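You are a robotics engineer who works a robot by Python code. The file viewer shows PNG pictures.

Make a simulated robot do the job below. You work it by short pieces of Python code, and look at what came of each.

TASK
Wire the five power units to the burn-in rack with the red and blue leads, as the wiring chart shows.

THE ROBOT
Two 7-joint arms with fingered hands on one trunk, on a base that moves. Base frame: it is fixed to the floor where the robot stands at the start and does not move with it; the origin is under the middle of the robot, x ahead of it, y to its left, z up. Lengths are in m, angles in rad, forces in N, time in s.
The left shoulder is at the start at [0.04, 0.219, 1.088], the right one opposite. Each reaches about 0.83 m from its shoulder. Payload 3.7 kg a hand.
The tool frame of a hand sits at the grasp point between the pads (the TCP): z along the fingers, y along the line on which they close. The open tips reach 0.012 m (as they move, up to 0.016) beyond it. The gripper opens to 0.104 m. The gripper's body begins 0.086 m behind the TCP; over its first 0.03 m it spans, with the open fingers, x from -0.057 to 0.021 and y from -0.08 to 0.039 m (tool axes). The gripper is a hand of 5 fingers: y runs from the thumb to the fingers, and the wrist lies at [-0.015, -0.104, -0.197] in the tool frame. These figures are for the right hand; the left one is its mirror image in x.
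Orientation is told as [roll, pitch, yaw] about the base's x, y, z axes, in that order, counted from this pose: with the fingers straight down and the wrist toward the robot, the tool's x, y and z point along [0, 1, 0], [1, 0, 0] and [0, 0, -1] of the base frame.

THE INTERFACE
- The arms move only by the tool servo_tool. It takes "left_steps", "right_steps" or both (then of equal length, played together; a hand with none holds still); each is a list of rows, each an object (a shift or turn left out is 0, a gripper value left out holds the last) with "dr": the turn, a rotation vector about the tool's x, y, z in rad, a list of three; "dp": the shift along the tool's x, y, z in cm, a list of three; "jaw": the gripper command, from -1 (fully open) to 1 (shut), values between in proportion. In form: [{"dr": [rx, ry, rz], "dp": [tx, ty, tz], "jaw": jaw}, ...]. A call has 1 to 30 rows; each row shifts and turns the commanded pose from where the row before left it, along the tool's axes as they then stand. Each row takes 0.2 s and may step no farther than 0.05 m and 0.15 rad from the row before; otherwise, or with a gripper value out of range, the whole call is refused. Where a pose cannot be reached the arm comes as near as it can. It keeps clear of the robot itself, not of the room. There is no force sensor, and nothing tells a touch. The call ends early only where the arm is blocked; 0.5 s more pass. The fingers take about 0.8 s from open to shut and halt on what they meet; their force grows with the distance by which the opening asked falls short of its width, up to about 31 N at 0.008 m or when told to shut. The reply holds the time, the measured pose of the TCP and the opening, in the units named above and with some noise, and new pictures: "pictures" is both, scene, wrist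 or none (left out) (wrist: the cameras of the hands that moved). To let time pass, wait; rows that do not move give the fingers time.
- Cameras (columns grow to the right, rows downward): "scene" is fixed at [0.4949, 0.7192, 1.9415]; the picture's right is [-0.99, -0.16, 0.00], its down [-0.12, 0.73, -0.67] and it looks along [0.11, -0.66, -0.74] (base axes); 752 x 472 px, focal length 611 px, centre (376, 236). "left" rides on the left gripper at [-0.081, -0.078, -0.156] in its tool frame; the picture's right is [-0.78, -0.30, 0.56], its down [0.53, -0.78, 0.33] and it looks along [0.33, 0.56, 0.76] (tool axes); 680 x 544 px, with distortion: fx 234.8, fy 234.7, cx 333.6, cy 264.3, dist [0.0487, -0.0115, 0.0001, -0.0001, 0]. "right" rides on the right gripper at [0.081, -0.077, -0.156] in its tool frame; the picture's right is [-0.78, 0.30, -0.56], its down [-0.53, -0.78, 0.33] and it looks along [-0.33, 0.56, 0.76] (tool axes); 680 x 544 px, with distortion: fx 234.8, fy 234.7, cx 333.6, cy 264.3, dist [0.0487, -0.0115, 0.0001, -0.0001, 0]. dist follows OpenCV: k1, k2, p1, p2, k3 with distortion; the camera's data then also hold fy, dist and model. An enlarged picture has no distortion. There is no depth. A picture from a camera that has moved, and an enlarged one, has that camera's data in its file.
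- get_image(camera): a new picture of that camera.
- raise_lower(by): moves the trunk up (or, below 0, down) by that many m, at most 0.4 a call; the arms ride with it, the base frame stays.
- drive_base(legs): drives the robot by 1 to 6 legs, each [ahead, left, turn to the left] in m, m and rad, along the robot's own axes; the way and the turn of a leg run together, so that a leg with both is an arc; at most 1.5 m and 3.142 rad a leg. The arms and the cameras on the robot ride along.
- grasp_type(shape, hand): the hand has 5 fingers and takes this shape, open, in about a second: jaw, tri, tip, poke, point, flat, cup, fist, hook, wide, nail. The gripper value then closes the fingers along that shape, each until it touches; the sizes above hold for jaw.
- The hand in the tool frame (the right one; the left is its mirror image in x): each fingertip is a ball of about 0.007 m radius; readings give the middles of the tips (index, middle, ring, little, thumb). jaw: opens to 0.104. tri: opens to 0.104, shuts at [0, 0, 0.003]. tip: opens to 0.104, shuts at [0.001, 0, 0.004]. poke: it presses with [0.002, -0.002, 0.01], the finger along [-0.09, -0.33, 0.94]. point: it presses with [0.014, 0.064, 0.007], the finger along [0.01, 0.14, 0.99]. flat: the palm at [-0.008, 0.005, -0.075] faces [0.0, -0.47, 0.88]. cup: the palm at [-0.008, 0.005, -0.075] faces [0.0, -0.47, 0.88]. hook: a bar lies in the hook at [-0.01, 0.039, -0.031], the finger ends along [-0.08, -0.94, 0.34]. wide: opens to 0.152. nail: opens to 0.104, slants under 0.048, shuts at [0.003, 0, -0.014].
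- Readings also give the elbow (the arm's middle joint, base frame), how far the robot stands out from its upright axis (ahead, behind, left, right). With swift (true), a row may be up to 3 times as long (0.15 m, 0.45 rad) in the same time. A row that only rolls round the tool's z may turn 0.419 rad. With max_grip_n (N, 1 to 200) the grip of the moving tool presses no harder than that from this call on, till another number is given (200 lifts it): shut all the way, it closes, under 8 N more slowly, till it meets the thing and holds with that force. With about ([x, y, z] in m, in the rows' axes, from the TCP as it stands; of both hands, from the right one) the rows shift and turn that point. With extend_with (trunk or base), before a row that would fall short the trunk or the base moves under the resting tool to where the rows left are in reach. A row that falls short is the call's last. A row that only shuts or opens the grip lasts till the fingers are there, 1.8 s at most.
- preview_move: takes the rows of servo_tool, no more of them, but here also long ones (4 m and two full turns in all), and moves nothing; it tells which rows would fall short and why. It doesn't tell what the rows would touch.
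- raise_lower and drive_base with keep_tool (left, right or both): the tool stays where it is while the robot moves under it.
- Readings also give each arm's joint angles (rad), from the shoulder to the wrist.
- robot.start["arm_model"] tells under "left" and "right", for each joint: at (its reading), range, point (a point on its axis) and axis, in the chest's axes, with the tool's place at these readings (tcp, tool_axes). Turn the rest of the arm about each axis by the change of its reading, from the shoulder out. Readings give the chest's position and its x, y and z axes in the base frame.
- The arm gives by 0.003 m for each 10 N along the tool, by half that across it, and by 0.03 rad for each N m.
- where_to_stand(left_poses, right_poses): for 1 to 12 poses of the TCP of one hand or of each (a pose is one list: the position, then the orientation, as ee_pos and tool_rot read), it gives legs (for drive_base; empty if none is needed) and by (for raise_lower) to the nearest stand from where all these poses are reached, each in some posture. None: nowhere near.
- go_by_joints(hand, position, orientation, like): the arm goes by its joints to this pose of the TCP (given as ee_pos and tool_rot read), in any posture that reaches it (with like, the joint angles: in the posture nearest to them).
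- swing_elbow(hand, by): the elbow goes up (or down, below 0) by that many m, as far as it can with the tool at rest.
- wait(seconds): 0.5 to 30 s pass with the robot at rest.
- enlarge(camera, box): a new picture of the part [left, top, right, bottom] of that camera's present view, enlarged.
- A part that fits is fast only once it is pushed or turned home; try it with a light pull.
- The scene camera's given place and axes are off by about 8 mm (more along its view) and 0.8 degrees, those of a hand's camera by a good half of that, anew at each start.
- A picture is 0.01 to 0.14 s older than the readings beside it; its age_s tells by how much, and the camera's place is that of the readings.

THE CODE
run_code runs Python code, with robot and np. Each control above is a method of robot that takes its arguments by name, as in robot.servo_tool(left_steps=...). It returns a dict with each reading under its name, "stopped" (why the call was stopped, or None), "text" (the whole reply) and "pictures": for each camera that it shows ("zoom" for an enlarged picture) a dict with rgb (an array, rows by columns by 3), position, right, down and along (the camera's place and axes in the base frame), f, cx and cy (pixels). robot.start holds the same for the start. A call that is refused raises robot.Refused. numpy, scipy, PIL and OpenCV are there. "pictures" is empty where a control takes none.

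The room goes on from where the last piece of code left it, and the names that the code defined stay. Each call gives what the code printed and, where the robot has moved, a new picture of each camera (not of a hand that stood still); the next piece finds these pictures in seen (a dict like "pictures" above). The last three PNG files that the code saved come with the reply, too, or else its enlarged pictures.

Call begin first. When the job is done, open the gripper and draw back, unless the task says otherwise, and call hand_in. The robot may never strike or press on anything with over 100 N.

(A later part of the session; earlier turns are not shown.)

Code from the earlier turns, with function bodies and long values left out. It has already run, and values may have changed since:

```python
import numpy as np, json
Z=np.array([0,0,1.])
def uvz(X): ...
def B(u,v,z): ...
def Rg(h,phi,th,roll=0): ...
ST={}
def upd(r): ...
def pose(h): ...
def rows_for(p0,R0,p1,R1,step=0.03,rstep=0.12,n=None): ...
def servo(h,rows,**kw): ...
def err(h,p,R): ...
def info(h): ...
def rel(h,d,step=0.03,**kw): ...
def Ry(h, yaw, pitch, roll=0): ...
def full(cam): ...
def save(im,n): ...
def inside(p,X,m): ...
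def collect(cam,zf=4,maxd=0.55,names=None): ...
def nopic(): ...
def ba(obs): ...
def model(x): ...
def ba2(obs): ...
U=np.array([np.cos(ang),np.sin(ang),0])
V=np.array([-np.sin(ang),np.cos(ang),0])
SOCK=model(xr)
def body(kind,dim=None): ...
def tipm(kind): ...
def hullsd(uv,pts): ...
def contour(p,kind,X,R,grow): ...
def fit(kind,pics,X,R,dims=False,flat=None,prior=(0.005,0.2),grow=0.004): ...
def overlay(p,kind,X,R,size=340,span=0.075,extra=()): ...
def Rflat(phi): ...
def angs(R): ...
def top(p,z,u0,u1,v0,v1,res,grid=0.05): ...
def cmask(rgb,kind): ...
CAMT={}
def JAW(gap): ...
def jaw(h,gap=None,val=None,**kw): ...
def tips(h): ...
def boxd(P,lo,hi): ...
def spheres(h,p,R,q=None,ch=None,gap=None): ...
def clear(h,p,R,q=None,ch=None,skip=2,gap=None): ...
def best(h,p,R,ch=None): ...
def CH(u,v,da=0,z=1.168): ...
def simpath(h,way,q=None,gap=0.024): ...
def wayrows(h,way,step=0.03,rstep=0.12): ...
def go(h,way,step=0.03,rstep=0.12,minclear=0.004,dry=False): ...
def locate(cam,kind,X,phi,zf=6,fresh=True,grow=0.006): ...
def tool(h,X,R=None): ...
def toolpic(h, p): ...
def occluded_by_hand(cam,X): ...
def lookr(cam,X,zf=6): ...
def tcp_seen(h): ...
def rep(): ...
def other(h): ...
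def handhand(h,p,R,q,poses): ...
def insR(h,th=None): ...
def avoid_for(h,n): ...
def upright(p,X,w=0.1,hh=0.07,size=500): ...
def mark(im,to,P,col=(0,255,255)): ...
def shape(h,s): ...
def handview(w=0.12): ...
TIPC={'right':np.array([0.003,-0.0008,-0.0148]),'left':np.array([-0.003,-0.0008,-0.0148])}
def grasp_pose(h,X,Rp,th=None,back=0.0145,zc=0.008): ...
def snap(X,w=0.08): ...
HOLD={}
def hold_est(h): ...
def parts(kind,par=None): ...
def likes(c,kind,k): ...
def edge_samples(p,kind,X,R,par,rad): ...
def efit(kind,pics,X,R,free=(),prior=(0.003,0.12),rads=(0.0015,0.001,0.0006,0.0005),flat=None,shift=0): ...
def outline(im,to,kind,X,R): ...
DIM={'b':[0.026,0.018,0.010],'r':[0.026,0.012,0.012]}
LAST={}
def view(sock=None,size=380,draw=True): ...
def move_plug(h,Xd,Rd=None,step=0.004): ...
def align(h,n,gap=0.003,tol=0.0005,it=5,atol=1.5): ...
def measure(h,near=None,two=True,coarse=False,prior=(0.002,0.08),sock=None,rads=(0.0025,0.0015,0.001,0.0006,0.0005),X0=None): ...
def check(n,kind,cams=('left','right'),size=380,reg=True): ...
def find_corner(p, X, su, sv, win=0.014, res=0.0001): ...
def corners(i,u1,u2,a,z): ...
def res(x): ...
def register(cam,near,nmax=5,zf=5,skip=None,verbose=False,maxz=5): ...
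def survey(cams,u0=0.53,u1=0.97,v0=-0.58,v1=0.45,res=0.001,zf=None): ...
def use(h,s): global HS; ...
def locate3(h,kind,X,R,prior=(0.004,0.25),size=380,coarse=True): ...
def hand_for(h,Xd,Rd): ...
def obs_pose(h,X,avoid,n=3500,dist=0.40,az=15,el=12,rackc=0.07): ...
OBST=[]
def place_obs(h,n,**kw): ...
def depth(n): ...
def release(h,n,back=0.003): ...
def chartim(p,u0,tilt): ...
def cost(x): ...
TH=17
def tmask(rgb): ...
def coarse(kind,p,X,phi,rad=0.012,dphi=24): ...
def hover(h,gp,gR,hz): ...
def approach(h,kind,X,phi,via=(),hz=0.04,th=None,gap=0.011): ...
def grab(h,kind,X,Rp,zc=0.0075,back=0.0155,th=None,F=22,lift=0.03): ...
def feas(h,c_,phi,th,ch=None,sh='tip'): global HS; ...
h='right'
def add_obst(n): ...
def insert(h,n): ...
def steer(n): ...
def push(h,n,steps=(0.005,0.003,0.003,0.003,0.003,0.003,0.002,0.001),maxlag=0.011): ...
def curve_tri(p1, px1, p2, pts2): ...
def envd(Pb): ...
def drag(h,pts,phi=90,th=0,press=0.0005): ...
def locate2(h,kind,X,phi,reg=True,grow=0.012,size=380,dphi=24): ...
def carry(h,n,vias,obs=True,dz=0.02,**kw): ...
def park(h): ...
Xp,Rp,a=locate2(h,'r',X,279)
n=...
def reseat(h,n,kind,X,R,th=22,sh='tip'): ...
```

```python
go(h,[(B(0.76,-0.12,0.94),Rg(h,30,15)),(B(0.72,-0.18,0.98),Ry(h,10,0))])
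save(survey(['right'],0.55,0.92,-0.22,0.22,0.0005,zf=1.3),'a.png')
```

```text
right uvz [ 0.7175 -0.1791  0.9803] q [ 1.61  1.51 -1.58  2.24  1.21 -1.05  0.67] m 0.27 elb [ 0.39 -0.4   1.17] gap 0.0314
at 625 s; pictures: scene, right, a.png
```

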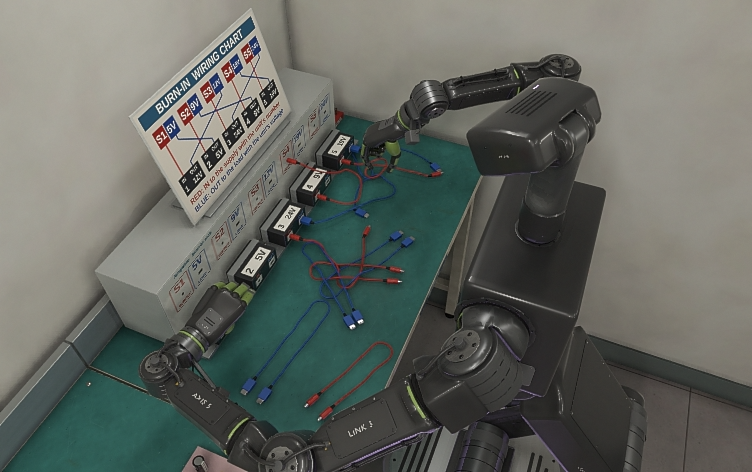

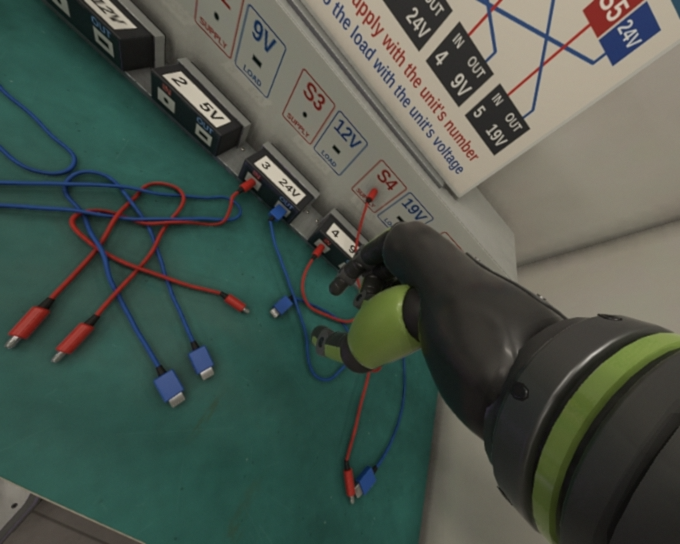

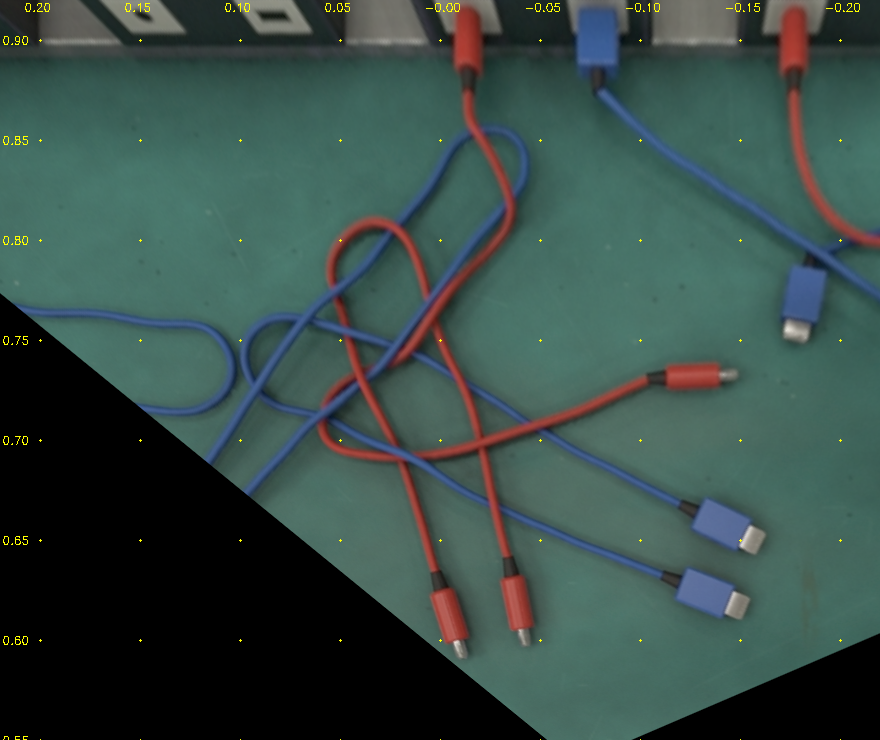

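```python
CAMT['left']=(np.array([-0.0795,-0.0755,-0.1468]),CAMT['left'][1])
ct=[]
def camcheck(h): p=full(h); p0,R0=pose(h); ct.append(R0.T@(p['position']-p0))
h='left'; park('left'); camcheck(h); use(h,'nail'); use('right','tip'); jaw('right',0.012); use(h,'nail')
X=B(0.6545,0.3495,0); gp,gR=grasp_pose(h,X,Rflat(68)); jaw(h,0.020); print(feas(h,(0.648,0.335),68,TH,sh='nail'))
way=[(B(0.68,0.36,0.95),Rg(h,-130,10)),(B(0.66,0.35,0.92),Rg(h,-185,10)),(B(0.66,0.34,0.88),Rg(h,-240,15)),(hover(h,gp,gR,0.035),gR)]
go(h,way+[(gp,gR)],dry=True)
for w in way: go(h,[w]); camcheck(h)
print(np.array(ct),np.mean(ct,0))
Xp,Rp,a=locate2(h,'r',X,68); save(a,'a.png')
```

```text
left uvz [0.7833 0.4056 1.0294] q [ 1.48  1.51 -1.64  2.26  0.39 -0.44  1.17] m 0.25 elb [0.37 0.67 1.16] gap 0.0135
(0.2, 0.152, 'unit', array([ 1.3,  0.5, -1.9,  1.6,  1.6, -1.8, -2.2]))
(0.003, 4, 'table') 0.18 0.0002 [ 1.35  0.45 -1.93  1.65  1.66 -1.77 -2.19] {'stopped': None, 'text': 'every row is in reach\nleft fingertips at the last pose, as now bent (base frame): [[0.697, 0.183, 0.806], [0.702, 0.153, 0.834], [0.694, 0.137, 0.837], [0.687, 0.126, 0.841], [0.725, 0.162, 0.807]]', 'every row is in reach': '', 'left fingertips at the last pose, as now bent (base frame)': [[0.697, 0.183, 0.806], [0.702, 0.153, 0.834], [0.694, 0.137, 0.837], [0.687, 0.126, 0.841], [0.725, 0.162, 0.807]], 'pictures': {}}
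left uvz [0.6797 0.3605 0.9502] q [ 1.55  1.38 -1.66  2.2   1.59 -0.82  0.14] m 0.31 elb [0.42 0.66 1.17] gap 0.0192
left uvz [0.6596 0.3495 0.9202] q [ 1.5   1.12 -1.67  1.88  2.14 -1.18 -1.02] m 0.63 elb [0.49 0.63 1.16] gap 0.0192
left uvz [0.661  0.3402 0.8798] q [ 1.44  0.7  -1.72  1.59  2.07 -1.69 -1.66] m 0.32 elb [0.59 0.55 1.13] gap 0.0192
left uvz [0.6674 0.3385 0.8281] q [ 1.45  0.46 -1.93  1.65  1.73 -1.8  -2.22] m 0.21 elb [0.63 0.48 1.13] gap 0.0192
[[-0.0788 -0.0746 -0.1454]
 [-0.0791 -0.0724 -0.1446]
 [-0.0811 -0.0728 -0.1443]
 [-0.08   -0.0715 -0.1448]
 [-0.0785 -0.0729 -0.1451]] [-0.0795 -0.0729 -0.1448]
left reg [] [] [0. 0. 0.] [0. 0. 0.]
located [0.6532 0.3488 0.8056] 68.4 [[110, 17, 36]] 0.85 dz 2.9 [66.9  3.   0. ]
at 645 s; pictures: scene, right, left, a.png
```

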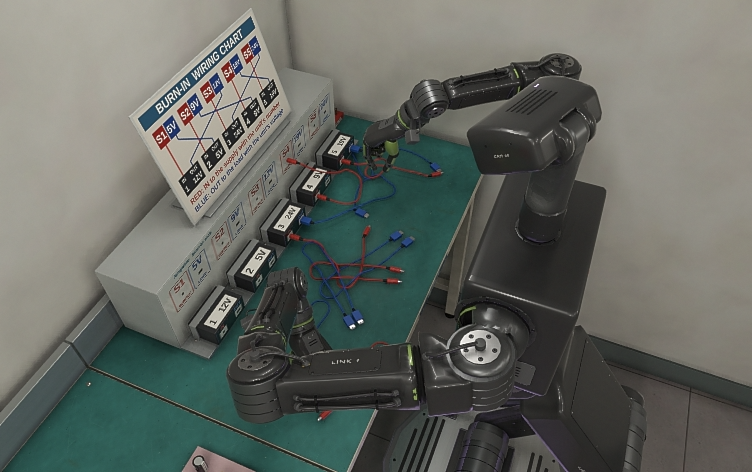

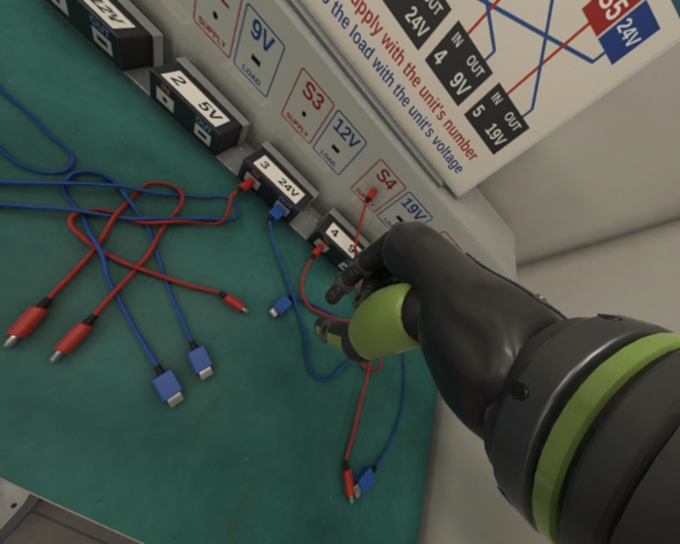

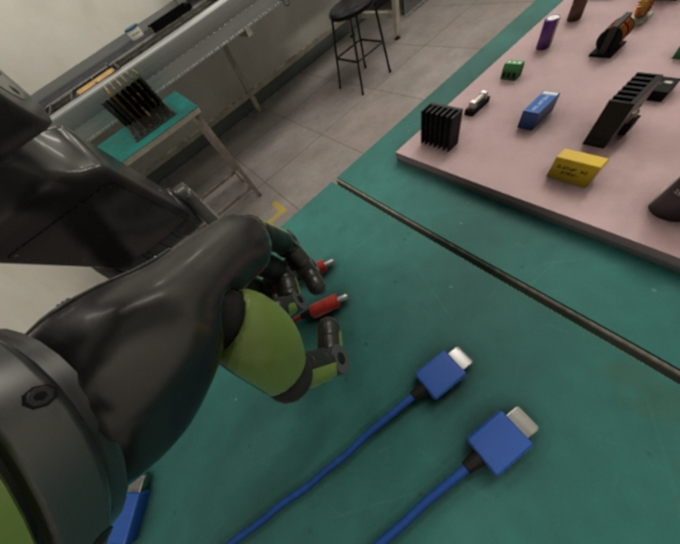

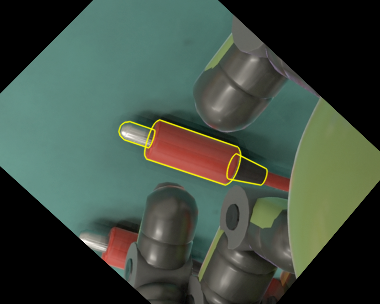

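```python
CAMT['left']=(np.array([-0.0795,-0.0732,-0.145]),CAMT['left'][1])
Xp,Rp,a=locate2(h,'r',X,68)
save(grab(h,'r',Xp,Rp,zc=0.0068,back=0.016),'b.png')
if ST[h+'_finger_gap']>0.002:
    n='I1'; carry(h,n,[(0.66,0.34,0.88,120),(0.66,0.33,0.90,180),(0.72,0.32,0.90,-90),(0.80,0.30,0.885,-15)],el=17)
```

```text
left reg [] [] [0. 0. 0.] [0. 0. 0.]
located [0.6532 0.3488 0.8056] 68.4 [[111, 17, 36]] 0.85 dz 2.9 [66.9  3.   0. ]
left reg [] [] [0. 0. 0.] [0. 0. 0.]
located [0.6529 0.3507 0.8056] 68.1 [[82, 18, 25]] 0.74 dz 1.0 [67.8  0.7  0. ]
grab z 0.793 want 0.7914 gap 0.0109 0.0057
left reg [] [] [0. 0. 0.] [0. 0. 0.]
plug [0.6536 0.3511 0.8317] [67.1 -3.2  0. ] [[70, 18, 45]] tool [-17.   -0.9  -5. ] gap 0.0057
left uvz [0.6667 0.3276 0.8691] q [ 1.47  0.6  -1.81  1.5   2.11 -1.67 -1.63] m 0.34 elb [0.61 0.52 1.14] gap 0.0057
left uvz [0.6753 0.329  0.8874] q [ 1.46  0.97 -1.77  1.69  2.23 -1.16 -0.98] m 0.63 elb [0.53 0.61 1.15] gap 0.0057
left uvz [0.7185 0.3341 0.8904] q [ 1.43  1.23 -1.82  2.26  0.68 -0.8   1.52] m 0.25 elb [0.46 0.65 1.15] gap 0.0057
left uvz [0.7868 0.3025 0.8745] q [ 1.27  0.55 -1.58  1.93  0.7  -1.96  2.72] m 0.05 elb [0.6  0.51 1.08] gap 0.0057
observer [ 0.7786 -0.0999  0.9758] az 16 1.78
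right uvz [0.8576 0.0643 1.0475] q [ 1.35  0.88 -1.54  1.53  0.06  0.78  0.09] m 0.98 elb [ 0.55 -0.31  1.11] gap 0.0123
left uvz [0.8404 0.2799 0.8194] q [ 1.19  0.29 -1.57  1.44  0.68 -1.91  2.81] m 0.10 elb [0.63 0.43 1.05] gap 0.0056
tip-sock [-25.9  -1.4   3.4] [-1.2  4.9  0.4] [[55, 17, 39], [37, 27, 39]] tool [-17.4  -1.1  -5.8] gap 0.0056
at 671 s; pictures: scene, right, left, b.png, a.png
```

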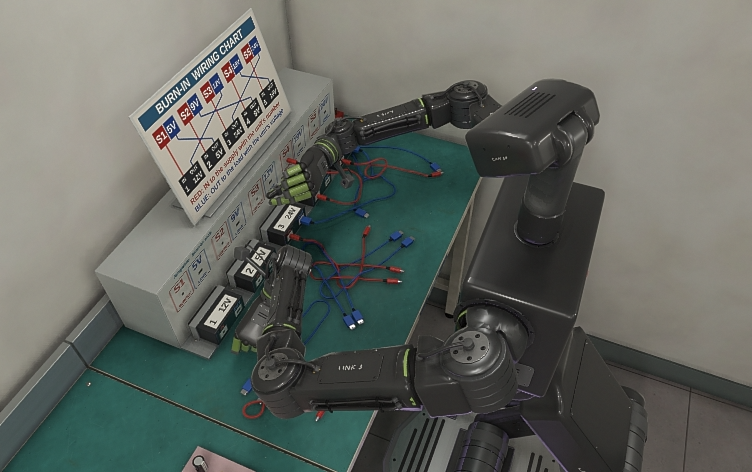

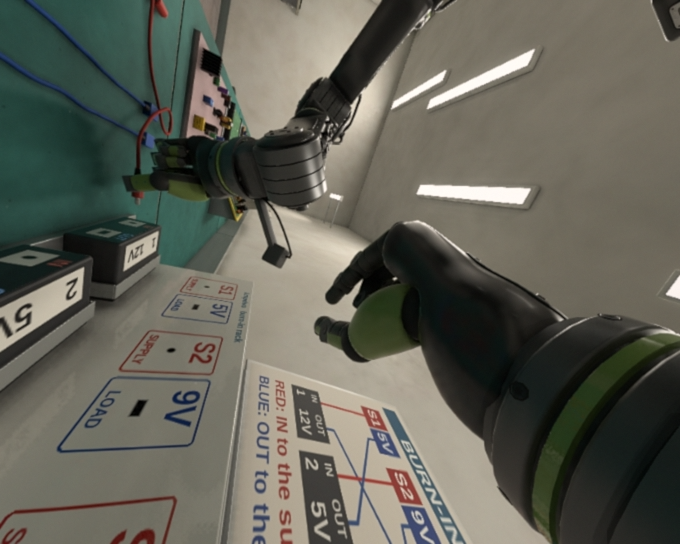

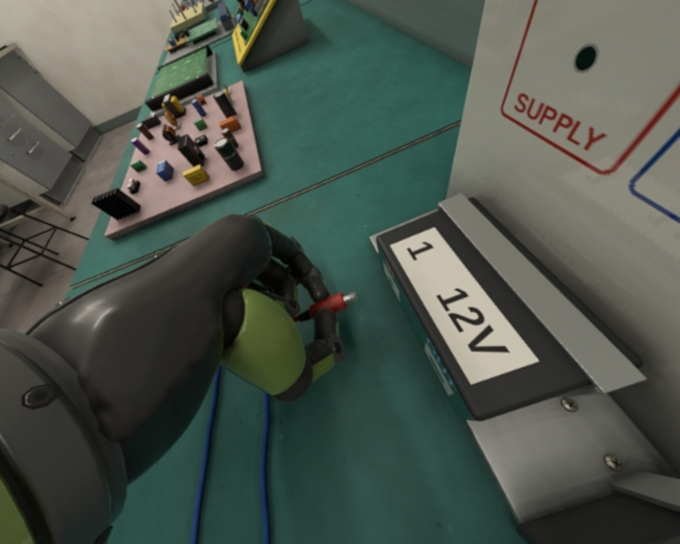

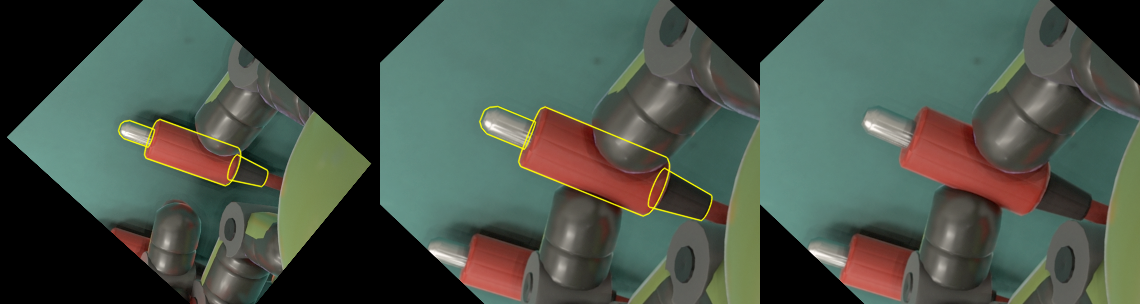

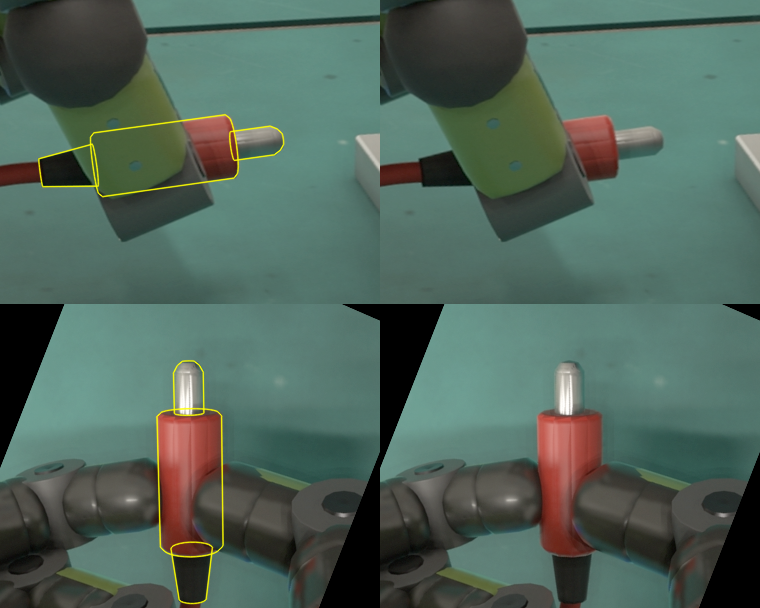

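```python
if insert(h,n):
    go(h,[(B(0.78,0.34,0.95),Rg(h,-30,15)),(B(0.72,0.50,1.0),Ry(h,-10,0))]); park('right')
    save(survey(['left'],0.53,0.92,0.0,0.48,0.0006,zf=1.2),'a.png')
```

```text
tip-sock [-9.3  0.3  0.3] [ 0.2 -0.2  0. ] [[53, 24, 40], [30, 26, 41]] tool [-17.4  -1.1  -5.8] gap 0.0056
tip-sock [-2.9 -0.3 -0.9] [-0.7 -1.2 -0. ] [[57, 19, 34], [26, 27, 41]] tool [-17.3  -1.3  -5.3] gap 0.0056
tip-sock [-3.1  0.1 -0.1] [0.3 0.2 0.1] [[57, 23, 32], [29, 31, 42]] tool [-17.3  -1.3  -5.3] gap 0.0056
tip-sock [1.4 0.1 0.1] [2.1 0.8 0. ] [[52, 10, 37], [21, 24, 42]] tool [-17.4  -1.2  -5.6] gap 0.0056
tip-sock [ 2.9  0.5 -0.1] [2.7 1.5 0.2] [[53, 6, 29], [29, 21, 40]] tool [-17.3  -0.7  -5.8] gap 0.0047
tip-sock [4.1 0.3 0. ] [ 1.7 -0.5  0.1] [[51, 5, 28], [31, 21, 37]] tool [-16.7  -0.9  -5.6] gap 0.0047
tip-sock [ 5.   0.4 -0. ] [0.3 0.2 0.1] [[52, 2, 33], [23, 16, 39]] tool [-15.9  -1.1  -5.9] gap 0.0048
tip-sock [ 8.5  0.4 -0.1] [-0.2 -0.4  0.1] [[43, 1, 28], [23, 4, 37]] tool [-15.1  -1.2  -6.1] gap 0.0053
tip-sock [ 8.9  0.3 -0.1] [-0.3 -0.4  0.1] [[41, 1, 26], [21, 0, 38]] tool [-15.2  -1.3  -6. ] gap 0.005
tip-sock [9.7 0.1 0.1] [-0.3  0.3  0.2] [[34, 1, 24], [21, 0, 38]] tool [-15.5  -1.3  -6.2] gap 0.0049
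home; lag 5.5
inserted True
check I1 front-face [0.1 0.1 0.2] [-0.3  0.3  0. ] [[120, 1, 41], [118, 1, 47]]
left uvz [0.7203 0.4986 0.9994] q [ 1.59  1.54 -1.47  2.13  1.36 -1.08  0.46] m 0.38 elb [0.37 0.67 1.17] gap 0.0236
right uvz [ 0.7846 -0.1328  1.0292] q [ 0.04  1.05  0.09  2.28  0.85 -0.79  0.37] m 0.23 elb [ 0.38 -0.36  1.02] gap 0.0123
at 691 s; pictures: scene, right, left, b.png, a.png
```

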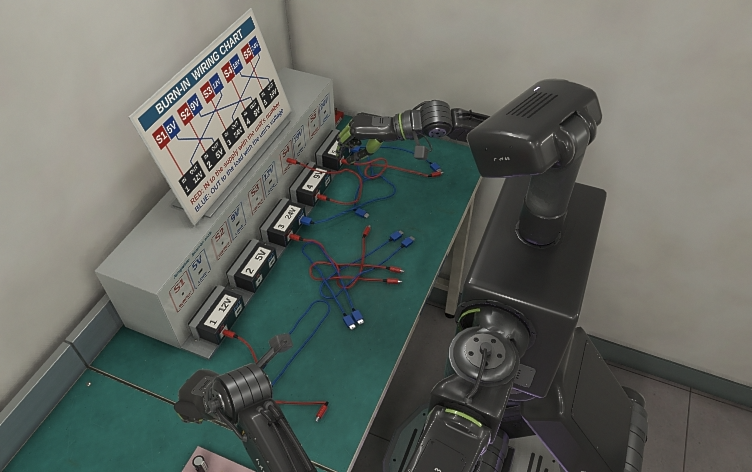

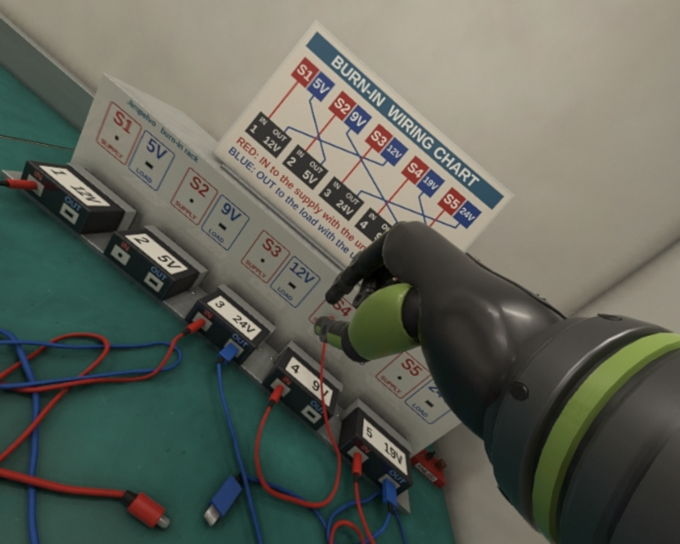

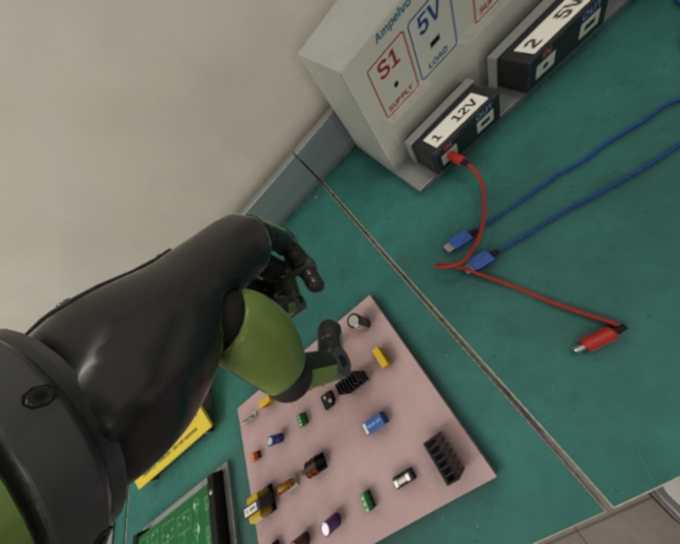

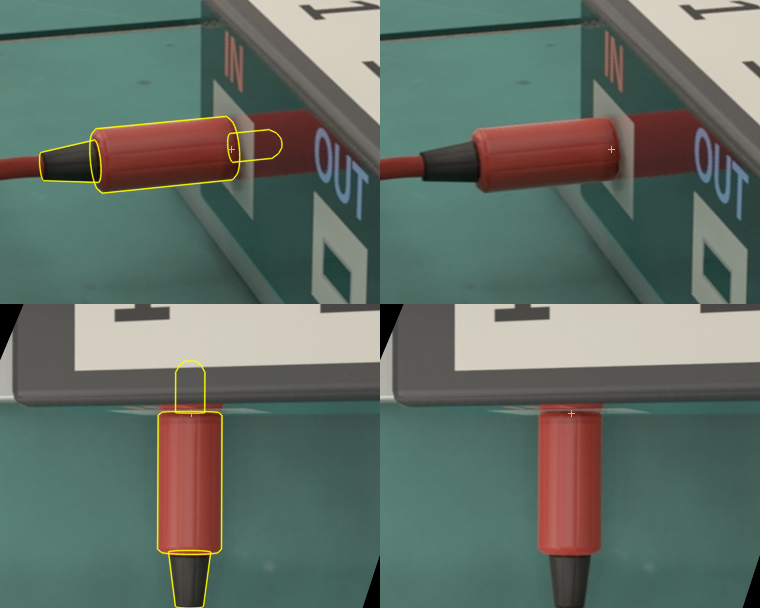

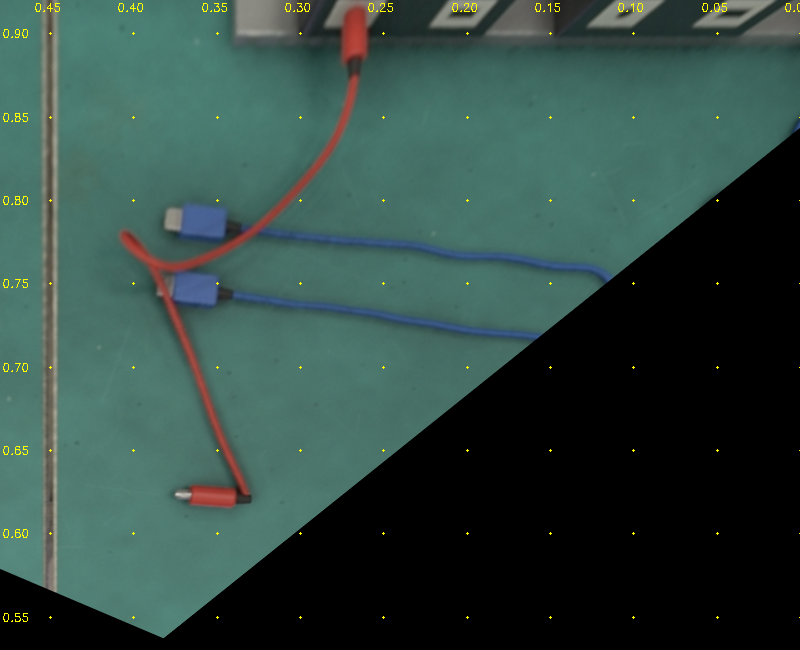

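```python
drag(h,[(0.641,0.369),(0.622,0.369),(0.604,0.362),(0.594,0.347)],phi=-90)
use(h,'nail'); go(h,[(B(0.64,0.44,0.95),Ry(h,-10,0))])
save(survey(['left'],0.53,0.75,0.22,0.48,0.0005,zf=2),'a.png')
```

```text
IK warn 0.0108 0.03 left hand would fall short: row 5 (row 5: joint 4 at its end (1 is at the shoulder); short by 0.011 m and 0.017 rad; another posture of the arm reaches the last pose; with extend_with the robot looks for a place from which the rows are in reach)
left fingertips at the last pose, as now bent (base fr
err [-0.006  -0.0043 -0.0518] [ 0.0015 -0.0024  0.0096]
left uvz [0.649  0.3753 0.8759] q [ 1.23  1.3  -1.68  2.51  0.52 -1.22  1.4 ] m 0.01 elb [0.43 0.66 1.13] gap 0.0
[-0.0031  0.0013  0.0029]
[0.01   0.011  0.0014]
IK warn 0.021 0.03 left hand would fall short: row 1, 2, 3, 4 (row 1: joint 4 at its end (1 is at the shoulder); short by 0.037 m and 0.035 rad; another posture of the arm reaches the last pose; with extend_with the robot looks for a place from which the rows are in reach)
left fingertips at the last pose, as now bent
err [0.0294 0.0755 0.135 ] [ 0.0022 -0.0029 -0.1729]
left uvz [0.6106 0.3645 0.815 ] q [ 1.09  1.24 -1.85  2.52  0.18 -1.24  1.6 ] m -0.00 elb [0.44 0.65 1.1 ] gap 0.0984
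at 704 s; pictures: scene, left, a.png
```

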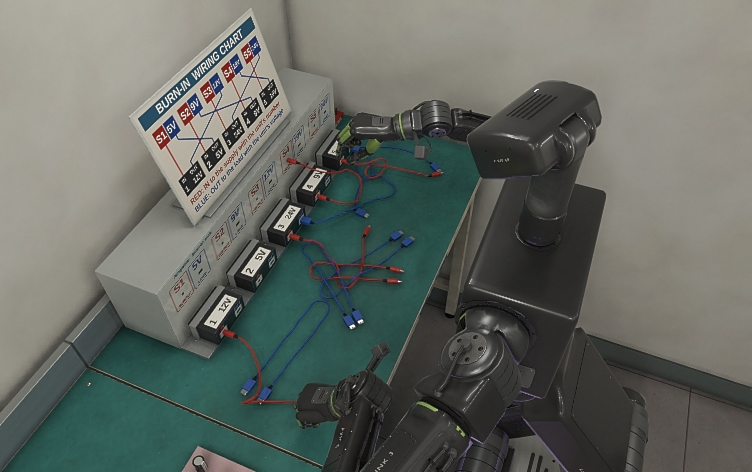

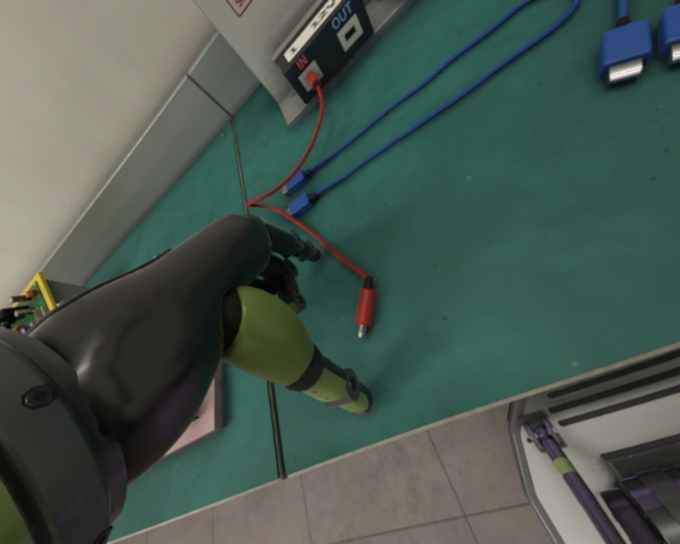

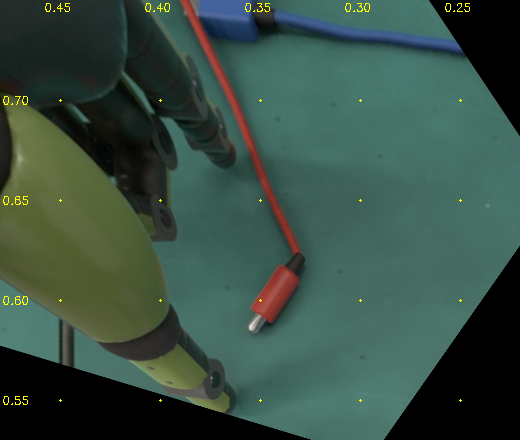

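```python
def go(h,way,step=0.03,rstep=0.12,minclear=0.004,dry=False):
    c_,mm,ee,q=simpath(h,way); rows=wayrows(h,way,step,rstep)
    pv=robot.preview_move(**{h+'_steps':wayrows(h,way,0.045,0.145)[:30]}); okp=pv['text'].startswith('every row')
    if dry: print(c_,mm,ee,np.round(q,2),pv['text'].split('\n')[0][:300]); return
    if c_[0]<minclear: raise RuntimeError(f'clearance {c_}')
    if not okp: raise RuntimeError(pv['text'].split('\n')[0][:300])
    servo(h,rows); e,w=err(h,*way[-1]); info(h)
    if np.linalg.norm(e)>0.01 or np.linalg.norm(w)>0.05: raise RuntimeError(f'fell short {uvz(e)} {w}')
p,R=pose(h); go(h,[(p+0.03*U+0.02*Z,R),(p+0.09*U+0.03*V+0.08*Z,R)],minclear=-0.01)
X=B(0.593,0.349,0); gp,gR=grasp_pose(h,X,Rflat(149)); jaw(h,0.024)
way=[(B(0.68,0.38,0.91),Rg(h,-140,10)),(B(0.64,0.36,0.88),Rg(h,-190,15)),(hover(h,gp,gR,0.035),gR)]
go(h,way+[(gp,gR)],dry=True)
for w in way: go(h,[w])
Xp,Rp,a=locate2(h,'r',X,149); save(a,'a.png')
```

```text
left uvz [0.6999 0.395  0.8942] q [ 1.36  1.28 -1.65  2.35  0.71 -1.16  1.26] m 0.16 elb [0.44 0.66 1.14] gap 0.0984
(0.003, 4, 'table') 0.17 0.0001 [ 1.23  0.9  -1.73  1.74  2.   -1.29 -1.35] every row is in reach
left uvz [0.6808 0.3786 0.9101] q [ 1.43  1.36 -1.64  2.08  1.77 -0.81 -0.26] m 0.44 elb [0.42 0.66 1.15] gap 0.024
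left uvz [0.6408 0.3614 0.8794] q [ 1.37  1.09 -1.65  1.81  2.13 -1.26 -1.13] m 0.70 elb [0.5  0.63 1.13] gap 0.024
left uvz [0.6051 0.3587 0.828 ] q [ 1.28  0.98 -1.7   1.79  2.04 -1.35 -1.35] m 0.66 elb [0.52 0.61 1.11] gap 0.024
left reg [] [] [0. 0. 0.] [0. 0. 0.]
located [0.5921 0.3477 0.8056] 146.4 [[117, 36, 27]] 0.8 dz -0.4 [146.    0.8  -0. ]
at 713 s; pictures: scene, left, a.png
```

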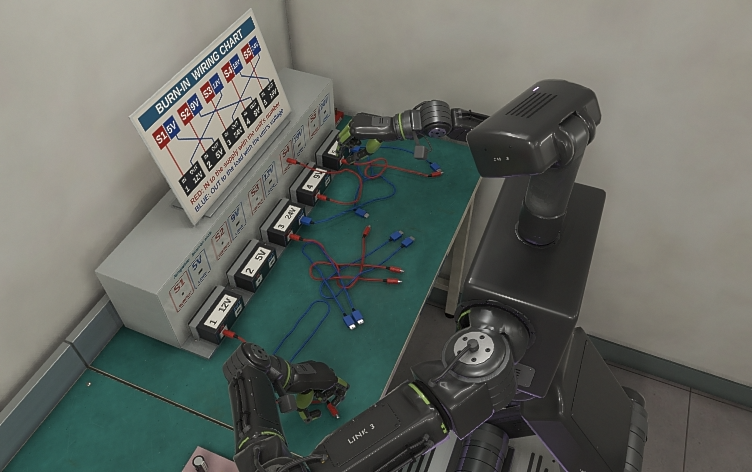

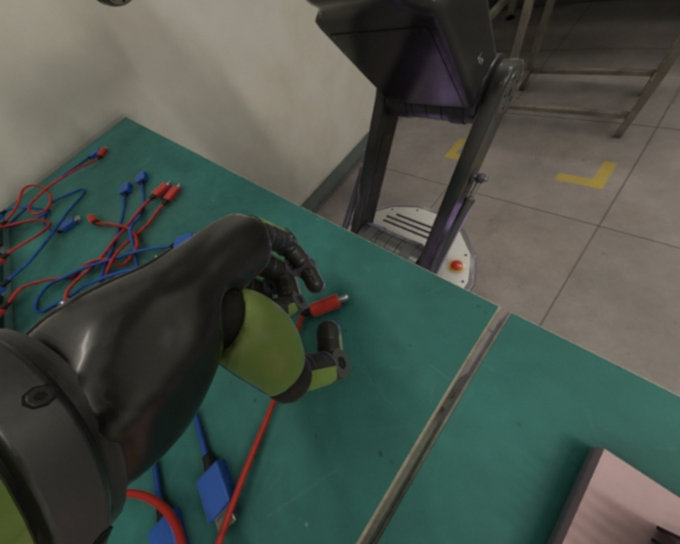

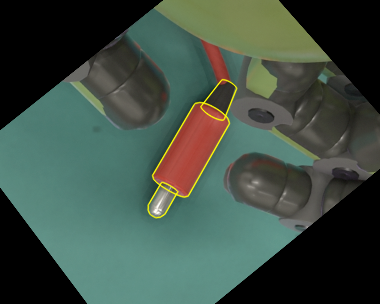

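```python
save(grab(h,'r',Xp,Rp,zc=0.0068,back=0.016),'b.png')
if ST[h+'_finger_gap']>0.002:
    n='S1'; carry(h,n,[(0.65,0.35,0.90,180),(0.73,0.35,0.93,-90),(0.83,0.32,0.95,-10)],dz=0.005,el=8)
```

```text
left reg [] [] [0. 0. 0.] [0. 0. 0.]
located [0.5901 0.347  0.8056] 146.5 [[98, 35, 35]] 0.79 dz 0.1 [146.4   0.2  -0. ]
grab z 0.7939 want 0.7914 gap 0.0137 0.0053
left reg [] [] [0. 0. 0.] [0. 0. 0.]
plug [0.5907 0.3499 0.8322] [143.8   0.4   0. ] [[63, 38, 38]] tool [-17.8  -2.4  -6.9] gap 0.0053
left uvz [0.6659 0.3472 0.8879] q [ 1.37  1.08 -1.62  1.78  2.13 -1.17 -0.93] m 0.73 elb [0.5  0.63 1.13] gap 0.0053
left uvz [0.733  0.3664 0.9182] q [ 1.43  1.3  -1.67  2.25  0.87 -0.89  1.33] m 0.27 elb [0.44 0.66 1.15] gap 0.0053
left uvz [0.8119 0.3241 0.9387] q [ 1.48  0.53 -1.61  1.8   0.95 -1.98  2.71] m 0.03 elb [0.62 0.5  1.15] gap 0.0046
observer [ 0.829  -0.2155  0.9944] az 15 2.36
right uvz [ 0.9197 -0.0642  1.0831] q [ 1.32  0.92 -1.42  1.14  0.06  1.13  0.1 ] m 0.88 elb [ 0.55 -0.32  1.12] gap 0.0123
left uvz [0.9141 0.2836 0.9202] q [ 1.47  0.18 -1.64  1.11  0.94 -1.84  2.6 ] m 0.17 elb [0.65 0.4  1.14] gap 0.0047
tip-sock [-26.6   1.5   1.4] [ 3.4  0.2 -0.3] [[69, 40, 34], [51, 19, 32]] tool [-17.6  -1.3  -5.1] gap 0.0047
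at 735 s; pictures: scene, right, left, b.png, a.png
```

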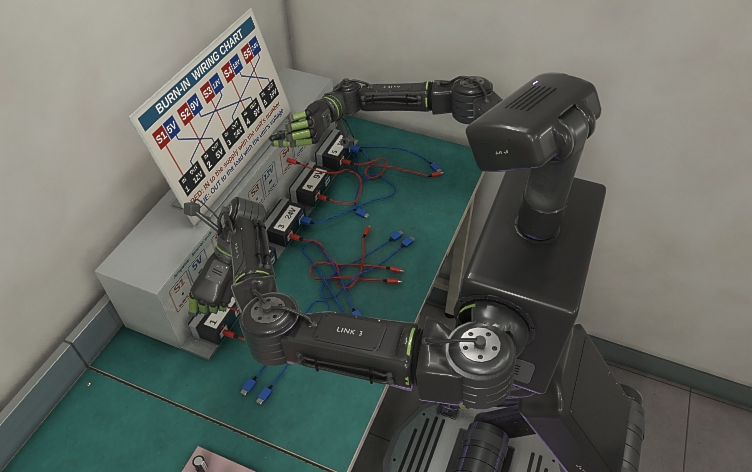

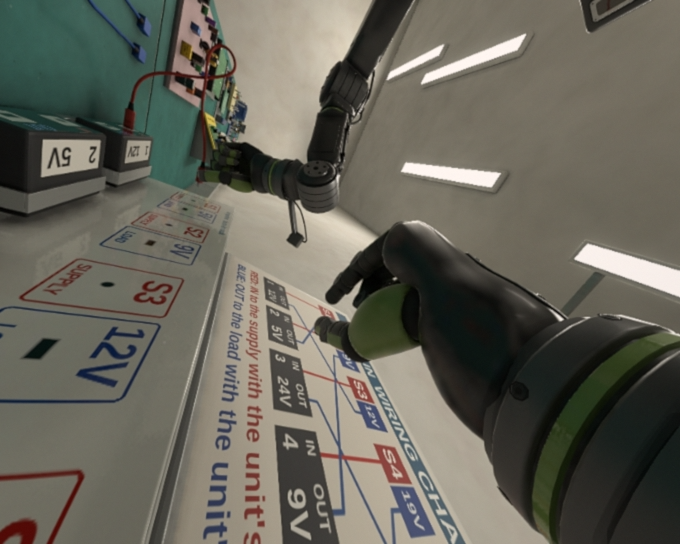

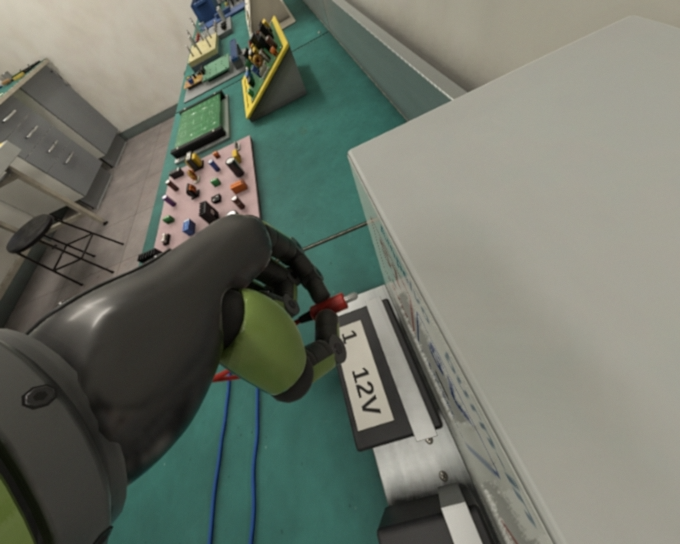

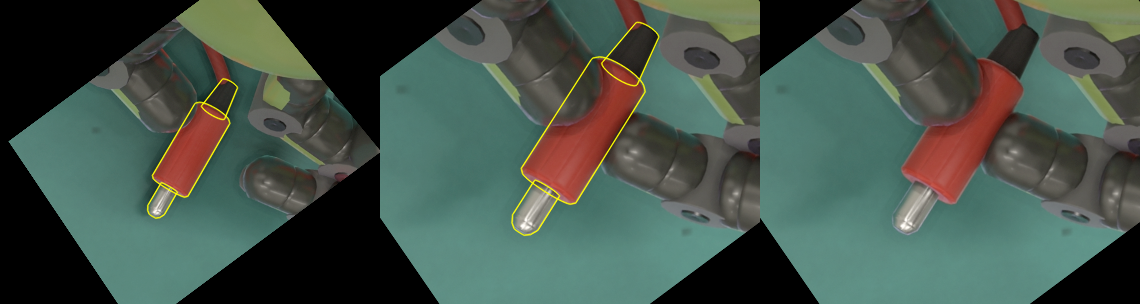

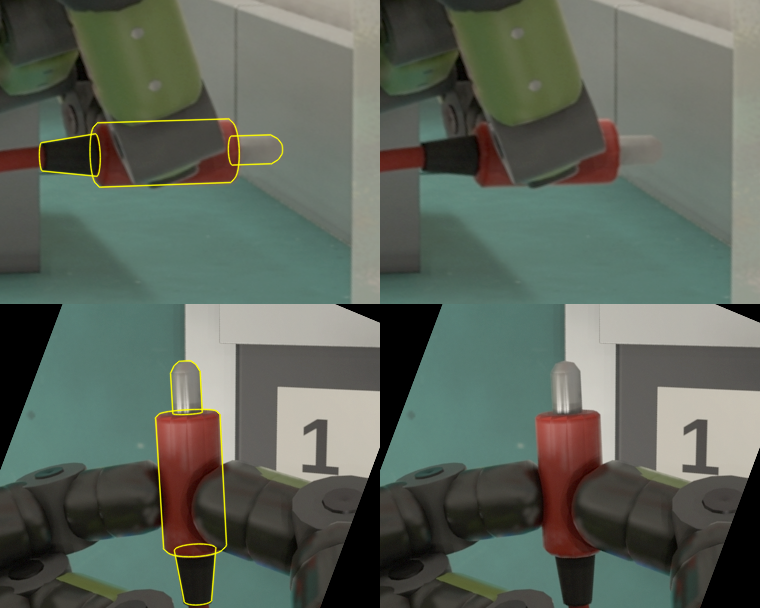

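```python
if insert(h,n):
    p,R=pose(h); go(h,[(p+0.05*Z+0.03*V-0.02*U,R),(B(0.80,0.46,1.06),Rg(h,-40,15)),(B(0.72,0.50,1.02),Ry(h,-10,5))]); park('right')
    save(survey(['left'],0.53,0.92,0.0,0.48,0.0006,zf=1.2),'a.png')
```

```text
left reg ['C1d', 'C1b'] [0.03 0.04] [ 0.5 -1.5  0.4] [-0.5  0.2 -0.2]
tip-sock [-9.5 -0.  -0.4] [-0.1 -0.1 -0.5] [[63, 41, 39], [46, 26, 36]] tool [-17.8  -1.7  -5.8] gap 0.0047
left reg ['C1d', 'C1b'] [0.05 0.05] [ 0.7 -1.2  0.7] [-0.4  0.2 -0.1]
tip-sock [-3.3 -0.2  0. ] [ 0.1 -0.2 -0.5] [[65, 39, 39], [48, 15, 35]] tool [-18.   -1.9  -6.1] gap 0.0047
left reg ['C1d', 'C1b'] [0.04 0.04] [ 0.3 -1.9  0.6] [-0.7  0.2 -0.1]
tip-sock [ 0.8 -0.5  0.2] [-0.4  0.3 -0.4] [[64, 0, 39], [53, 20, 36]] tool [-17.7  -1.8  -5.9] gap 0.0047
left reg ['C1d', 'C1b'] [0.03 0.03] [ 0.9 -1.8  0.3] [-0.6  0.3 -0.3]
tip-sock [ 2.9 -0.3  0.2] [-2.7  1.1 -0.4] [[39, 0, 38], [46, 17, 40]] tool [-17.1  -1.6  -6.6] gap 0.0043
left reg ['C1d', 'C1b'] [0.06 0.06] [ 0.9 -1.1  0.7] [-0.4  0.2 -0.1]
tip-sock [ 3.7 -0.6  0.4] [-3.1  0.5 -0.4] [[25, 0, 41], [47, 14, 41]] tool [-16.9  -1.9  -7.4] gap 0.0043
left reg ['C1d', 'C1b'] [0.04 0.03] [ 1.  -1.7  0.3] [-0.5  0.4 -0.3]
tip-sock [ 5.  -1.8  0.4] [-5.   1.8 -0.2] [[22, 0, 36], [42, 19, 41]] tool [-15.9  -2.3  -7.2] gap 0.0043
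left reg ['C1d', 'C1b'] [0.01 0.02] [-0.  -1.   0.2] [-0.4  0.  -0.1]
tip-sock [ 8.8 -0.7  0.3] [-1.8  1.5 -0.3] [[13, 0, 39], [46, 1, 41]] tool [-15.9  -1.1  -6.8] gap 0.0043
left reg ['C1d', 'C1b'] [0.05 0.05] [ 0.4 -1.4  0.7] [-0.6  0.  -0.2]
tip-sock [ 9.5 -1.1  0.4] [-1.8  0.8 -0.4] [[13, 0, 43], [36, 1, 38]] tool [-16.2  -1.4  -7.3] gap 0.0043
home; lag 4.9
inserted True
check S1 front-face [ 0.1 -0.2  0.1] [ 0.3  0.1 -0. ] [[113, 3, 38], [118, 10, 48]]
left uvz [0.72   0.4996 1.0201] q [ 1.86  1.61 -1.7   2.18  1.34 -1.03  0.47] m 0.33 elb [0.35 0.68 1.17] gap 0.0235
right uvz [ 0.7821 -0.133   1.0297] q [ 0.03  1.07  0.1   2.29  0.84 -0.78  0.39] m 0.23 elb [ 0.37 -0.36  1.02] gap 0.0123
at 756 s; pictures: scene, right, left, b.png, a.png
```

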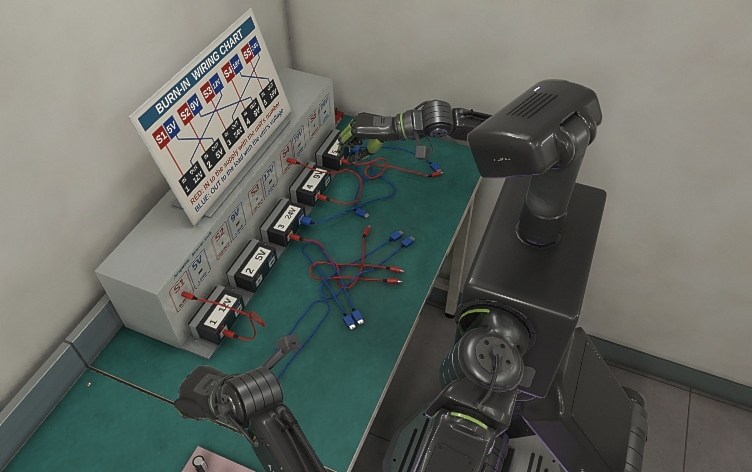

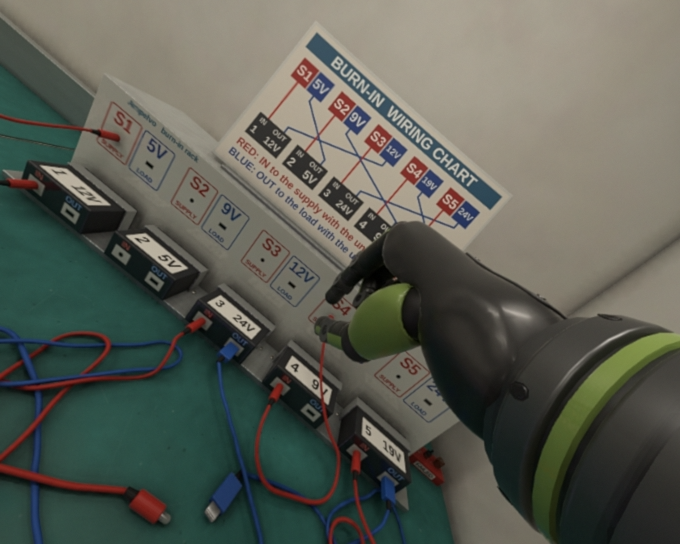

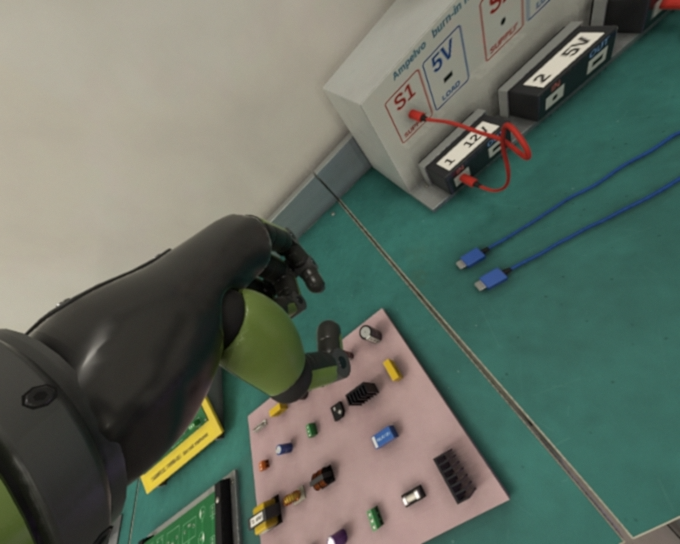

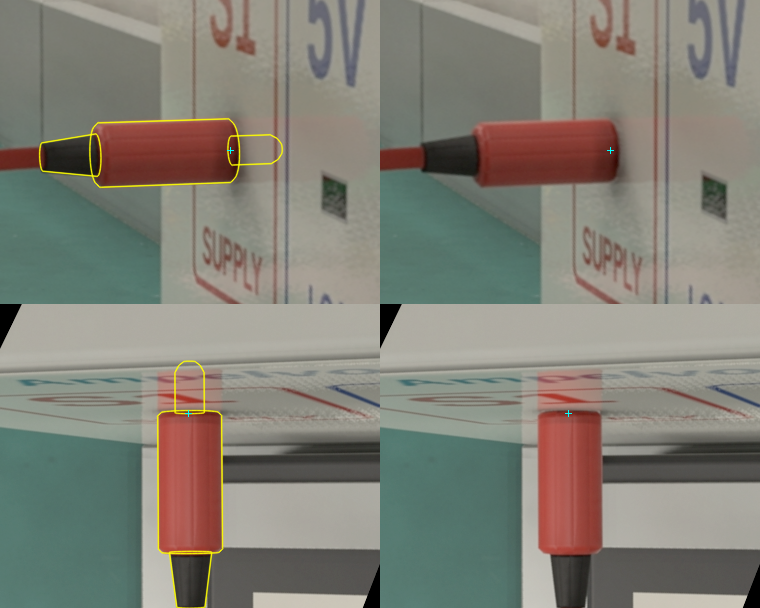

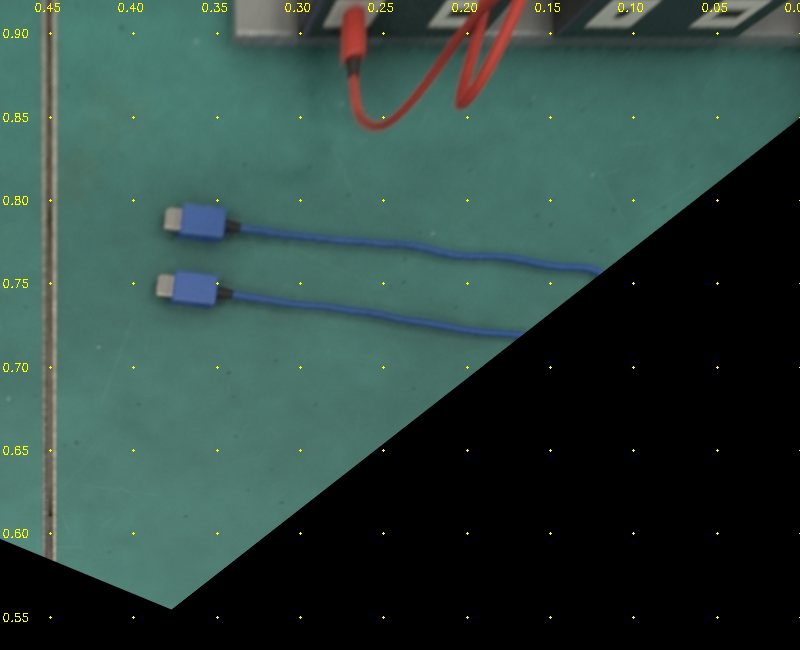

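```python
OBST.extend([B(0.80,0.28,0.93),B(0.78,0.27,0.89),B(0.85,0.28,0.93)])
h='right'; use(h,'tip'); jaw(h,0.023)
go(h,[(B(0.72,-0.16,0.96),Rg(h,110,5))]); upd(robot.swing_elbow(hand=h,by=0.12)); info(h)
X=B(0.6195,-0.1445,0); gp,gR=grasp_pose(h,X,Rflat(248),th=3)
way=[(B(0.66,-0.15,0.91),Rg(h,185,5)),(hover(h,gp,gR,0.035),gR)]
go(h,way+[(gp,gR)],dry=True)
for w in way: go(h,[w])
Xp,Rp,a=locate2(h,'b',X,248); save(a,'a.png')
```

```text
right uvz [ 0.7191 -0.1601  0.9601] q [ 0.31  1.27 -0.19  2.17  1.27 -1.2   0.35] m 0.34 elb [ 0.4  -0.38  1.08] gap 0.0231
right uvz [ 0.7199 -0.159   0.9582] q [ 1.86  1.48 -1.93  2.17  1.36 -0.86  0.45] m 0.35 elb [ 0.39 -0.4   1.18] gap 0.0231
(0.013, 4, 'table') 0.37 0.0002 [ 1.5   0.94 -2.02  1.74  2.03 -1.4  -2.1 ] every row is in reach
right uvz [ 0.6599 -0.1509  0.9115] q [ 1.65  1.31 -1.88  1.85  2.19 -1.18 -1.3 ] m 0.67 elb [ 0.45 -0.38  1.18] gap 0.0231
right uvz [ 0.6343 -0.1503  0.8462] q [ 1.56  1.   -1.98  1.74  2.06 -1.51 -2.12] m 0.49 elb [ 0.53 -0.33  1.16] gap 0.0231
right reg [] [] [0. 0. 0.] [0. 0. 0.]
located [ 0.623  -0.1405  0.8046] -112.2 [[128, 14, 37]] 0.84 dz 0.7 [-112.3   -0.3    0.4]
at 767 s; pictures: scene, right, a.png
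```

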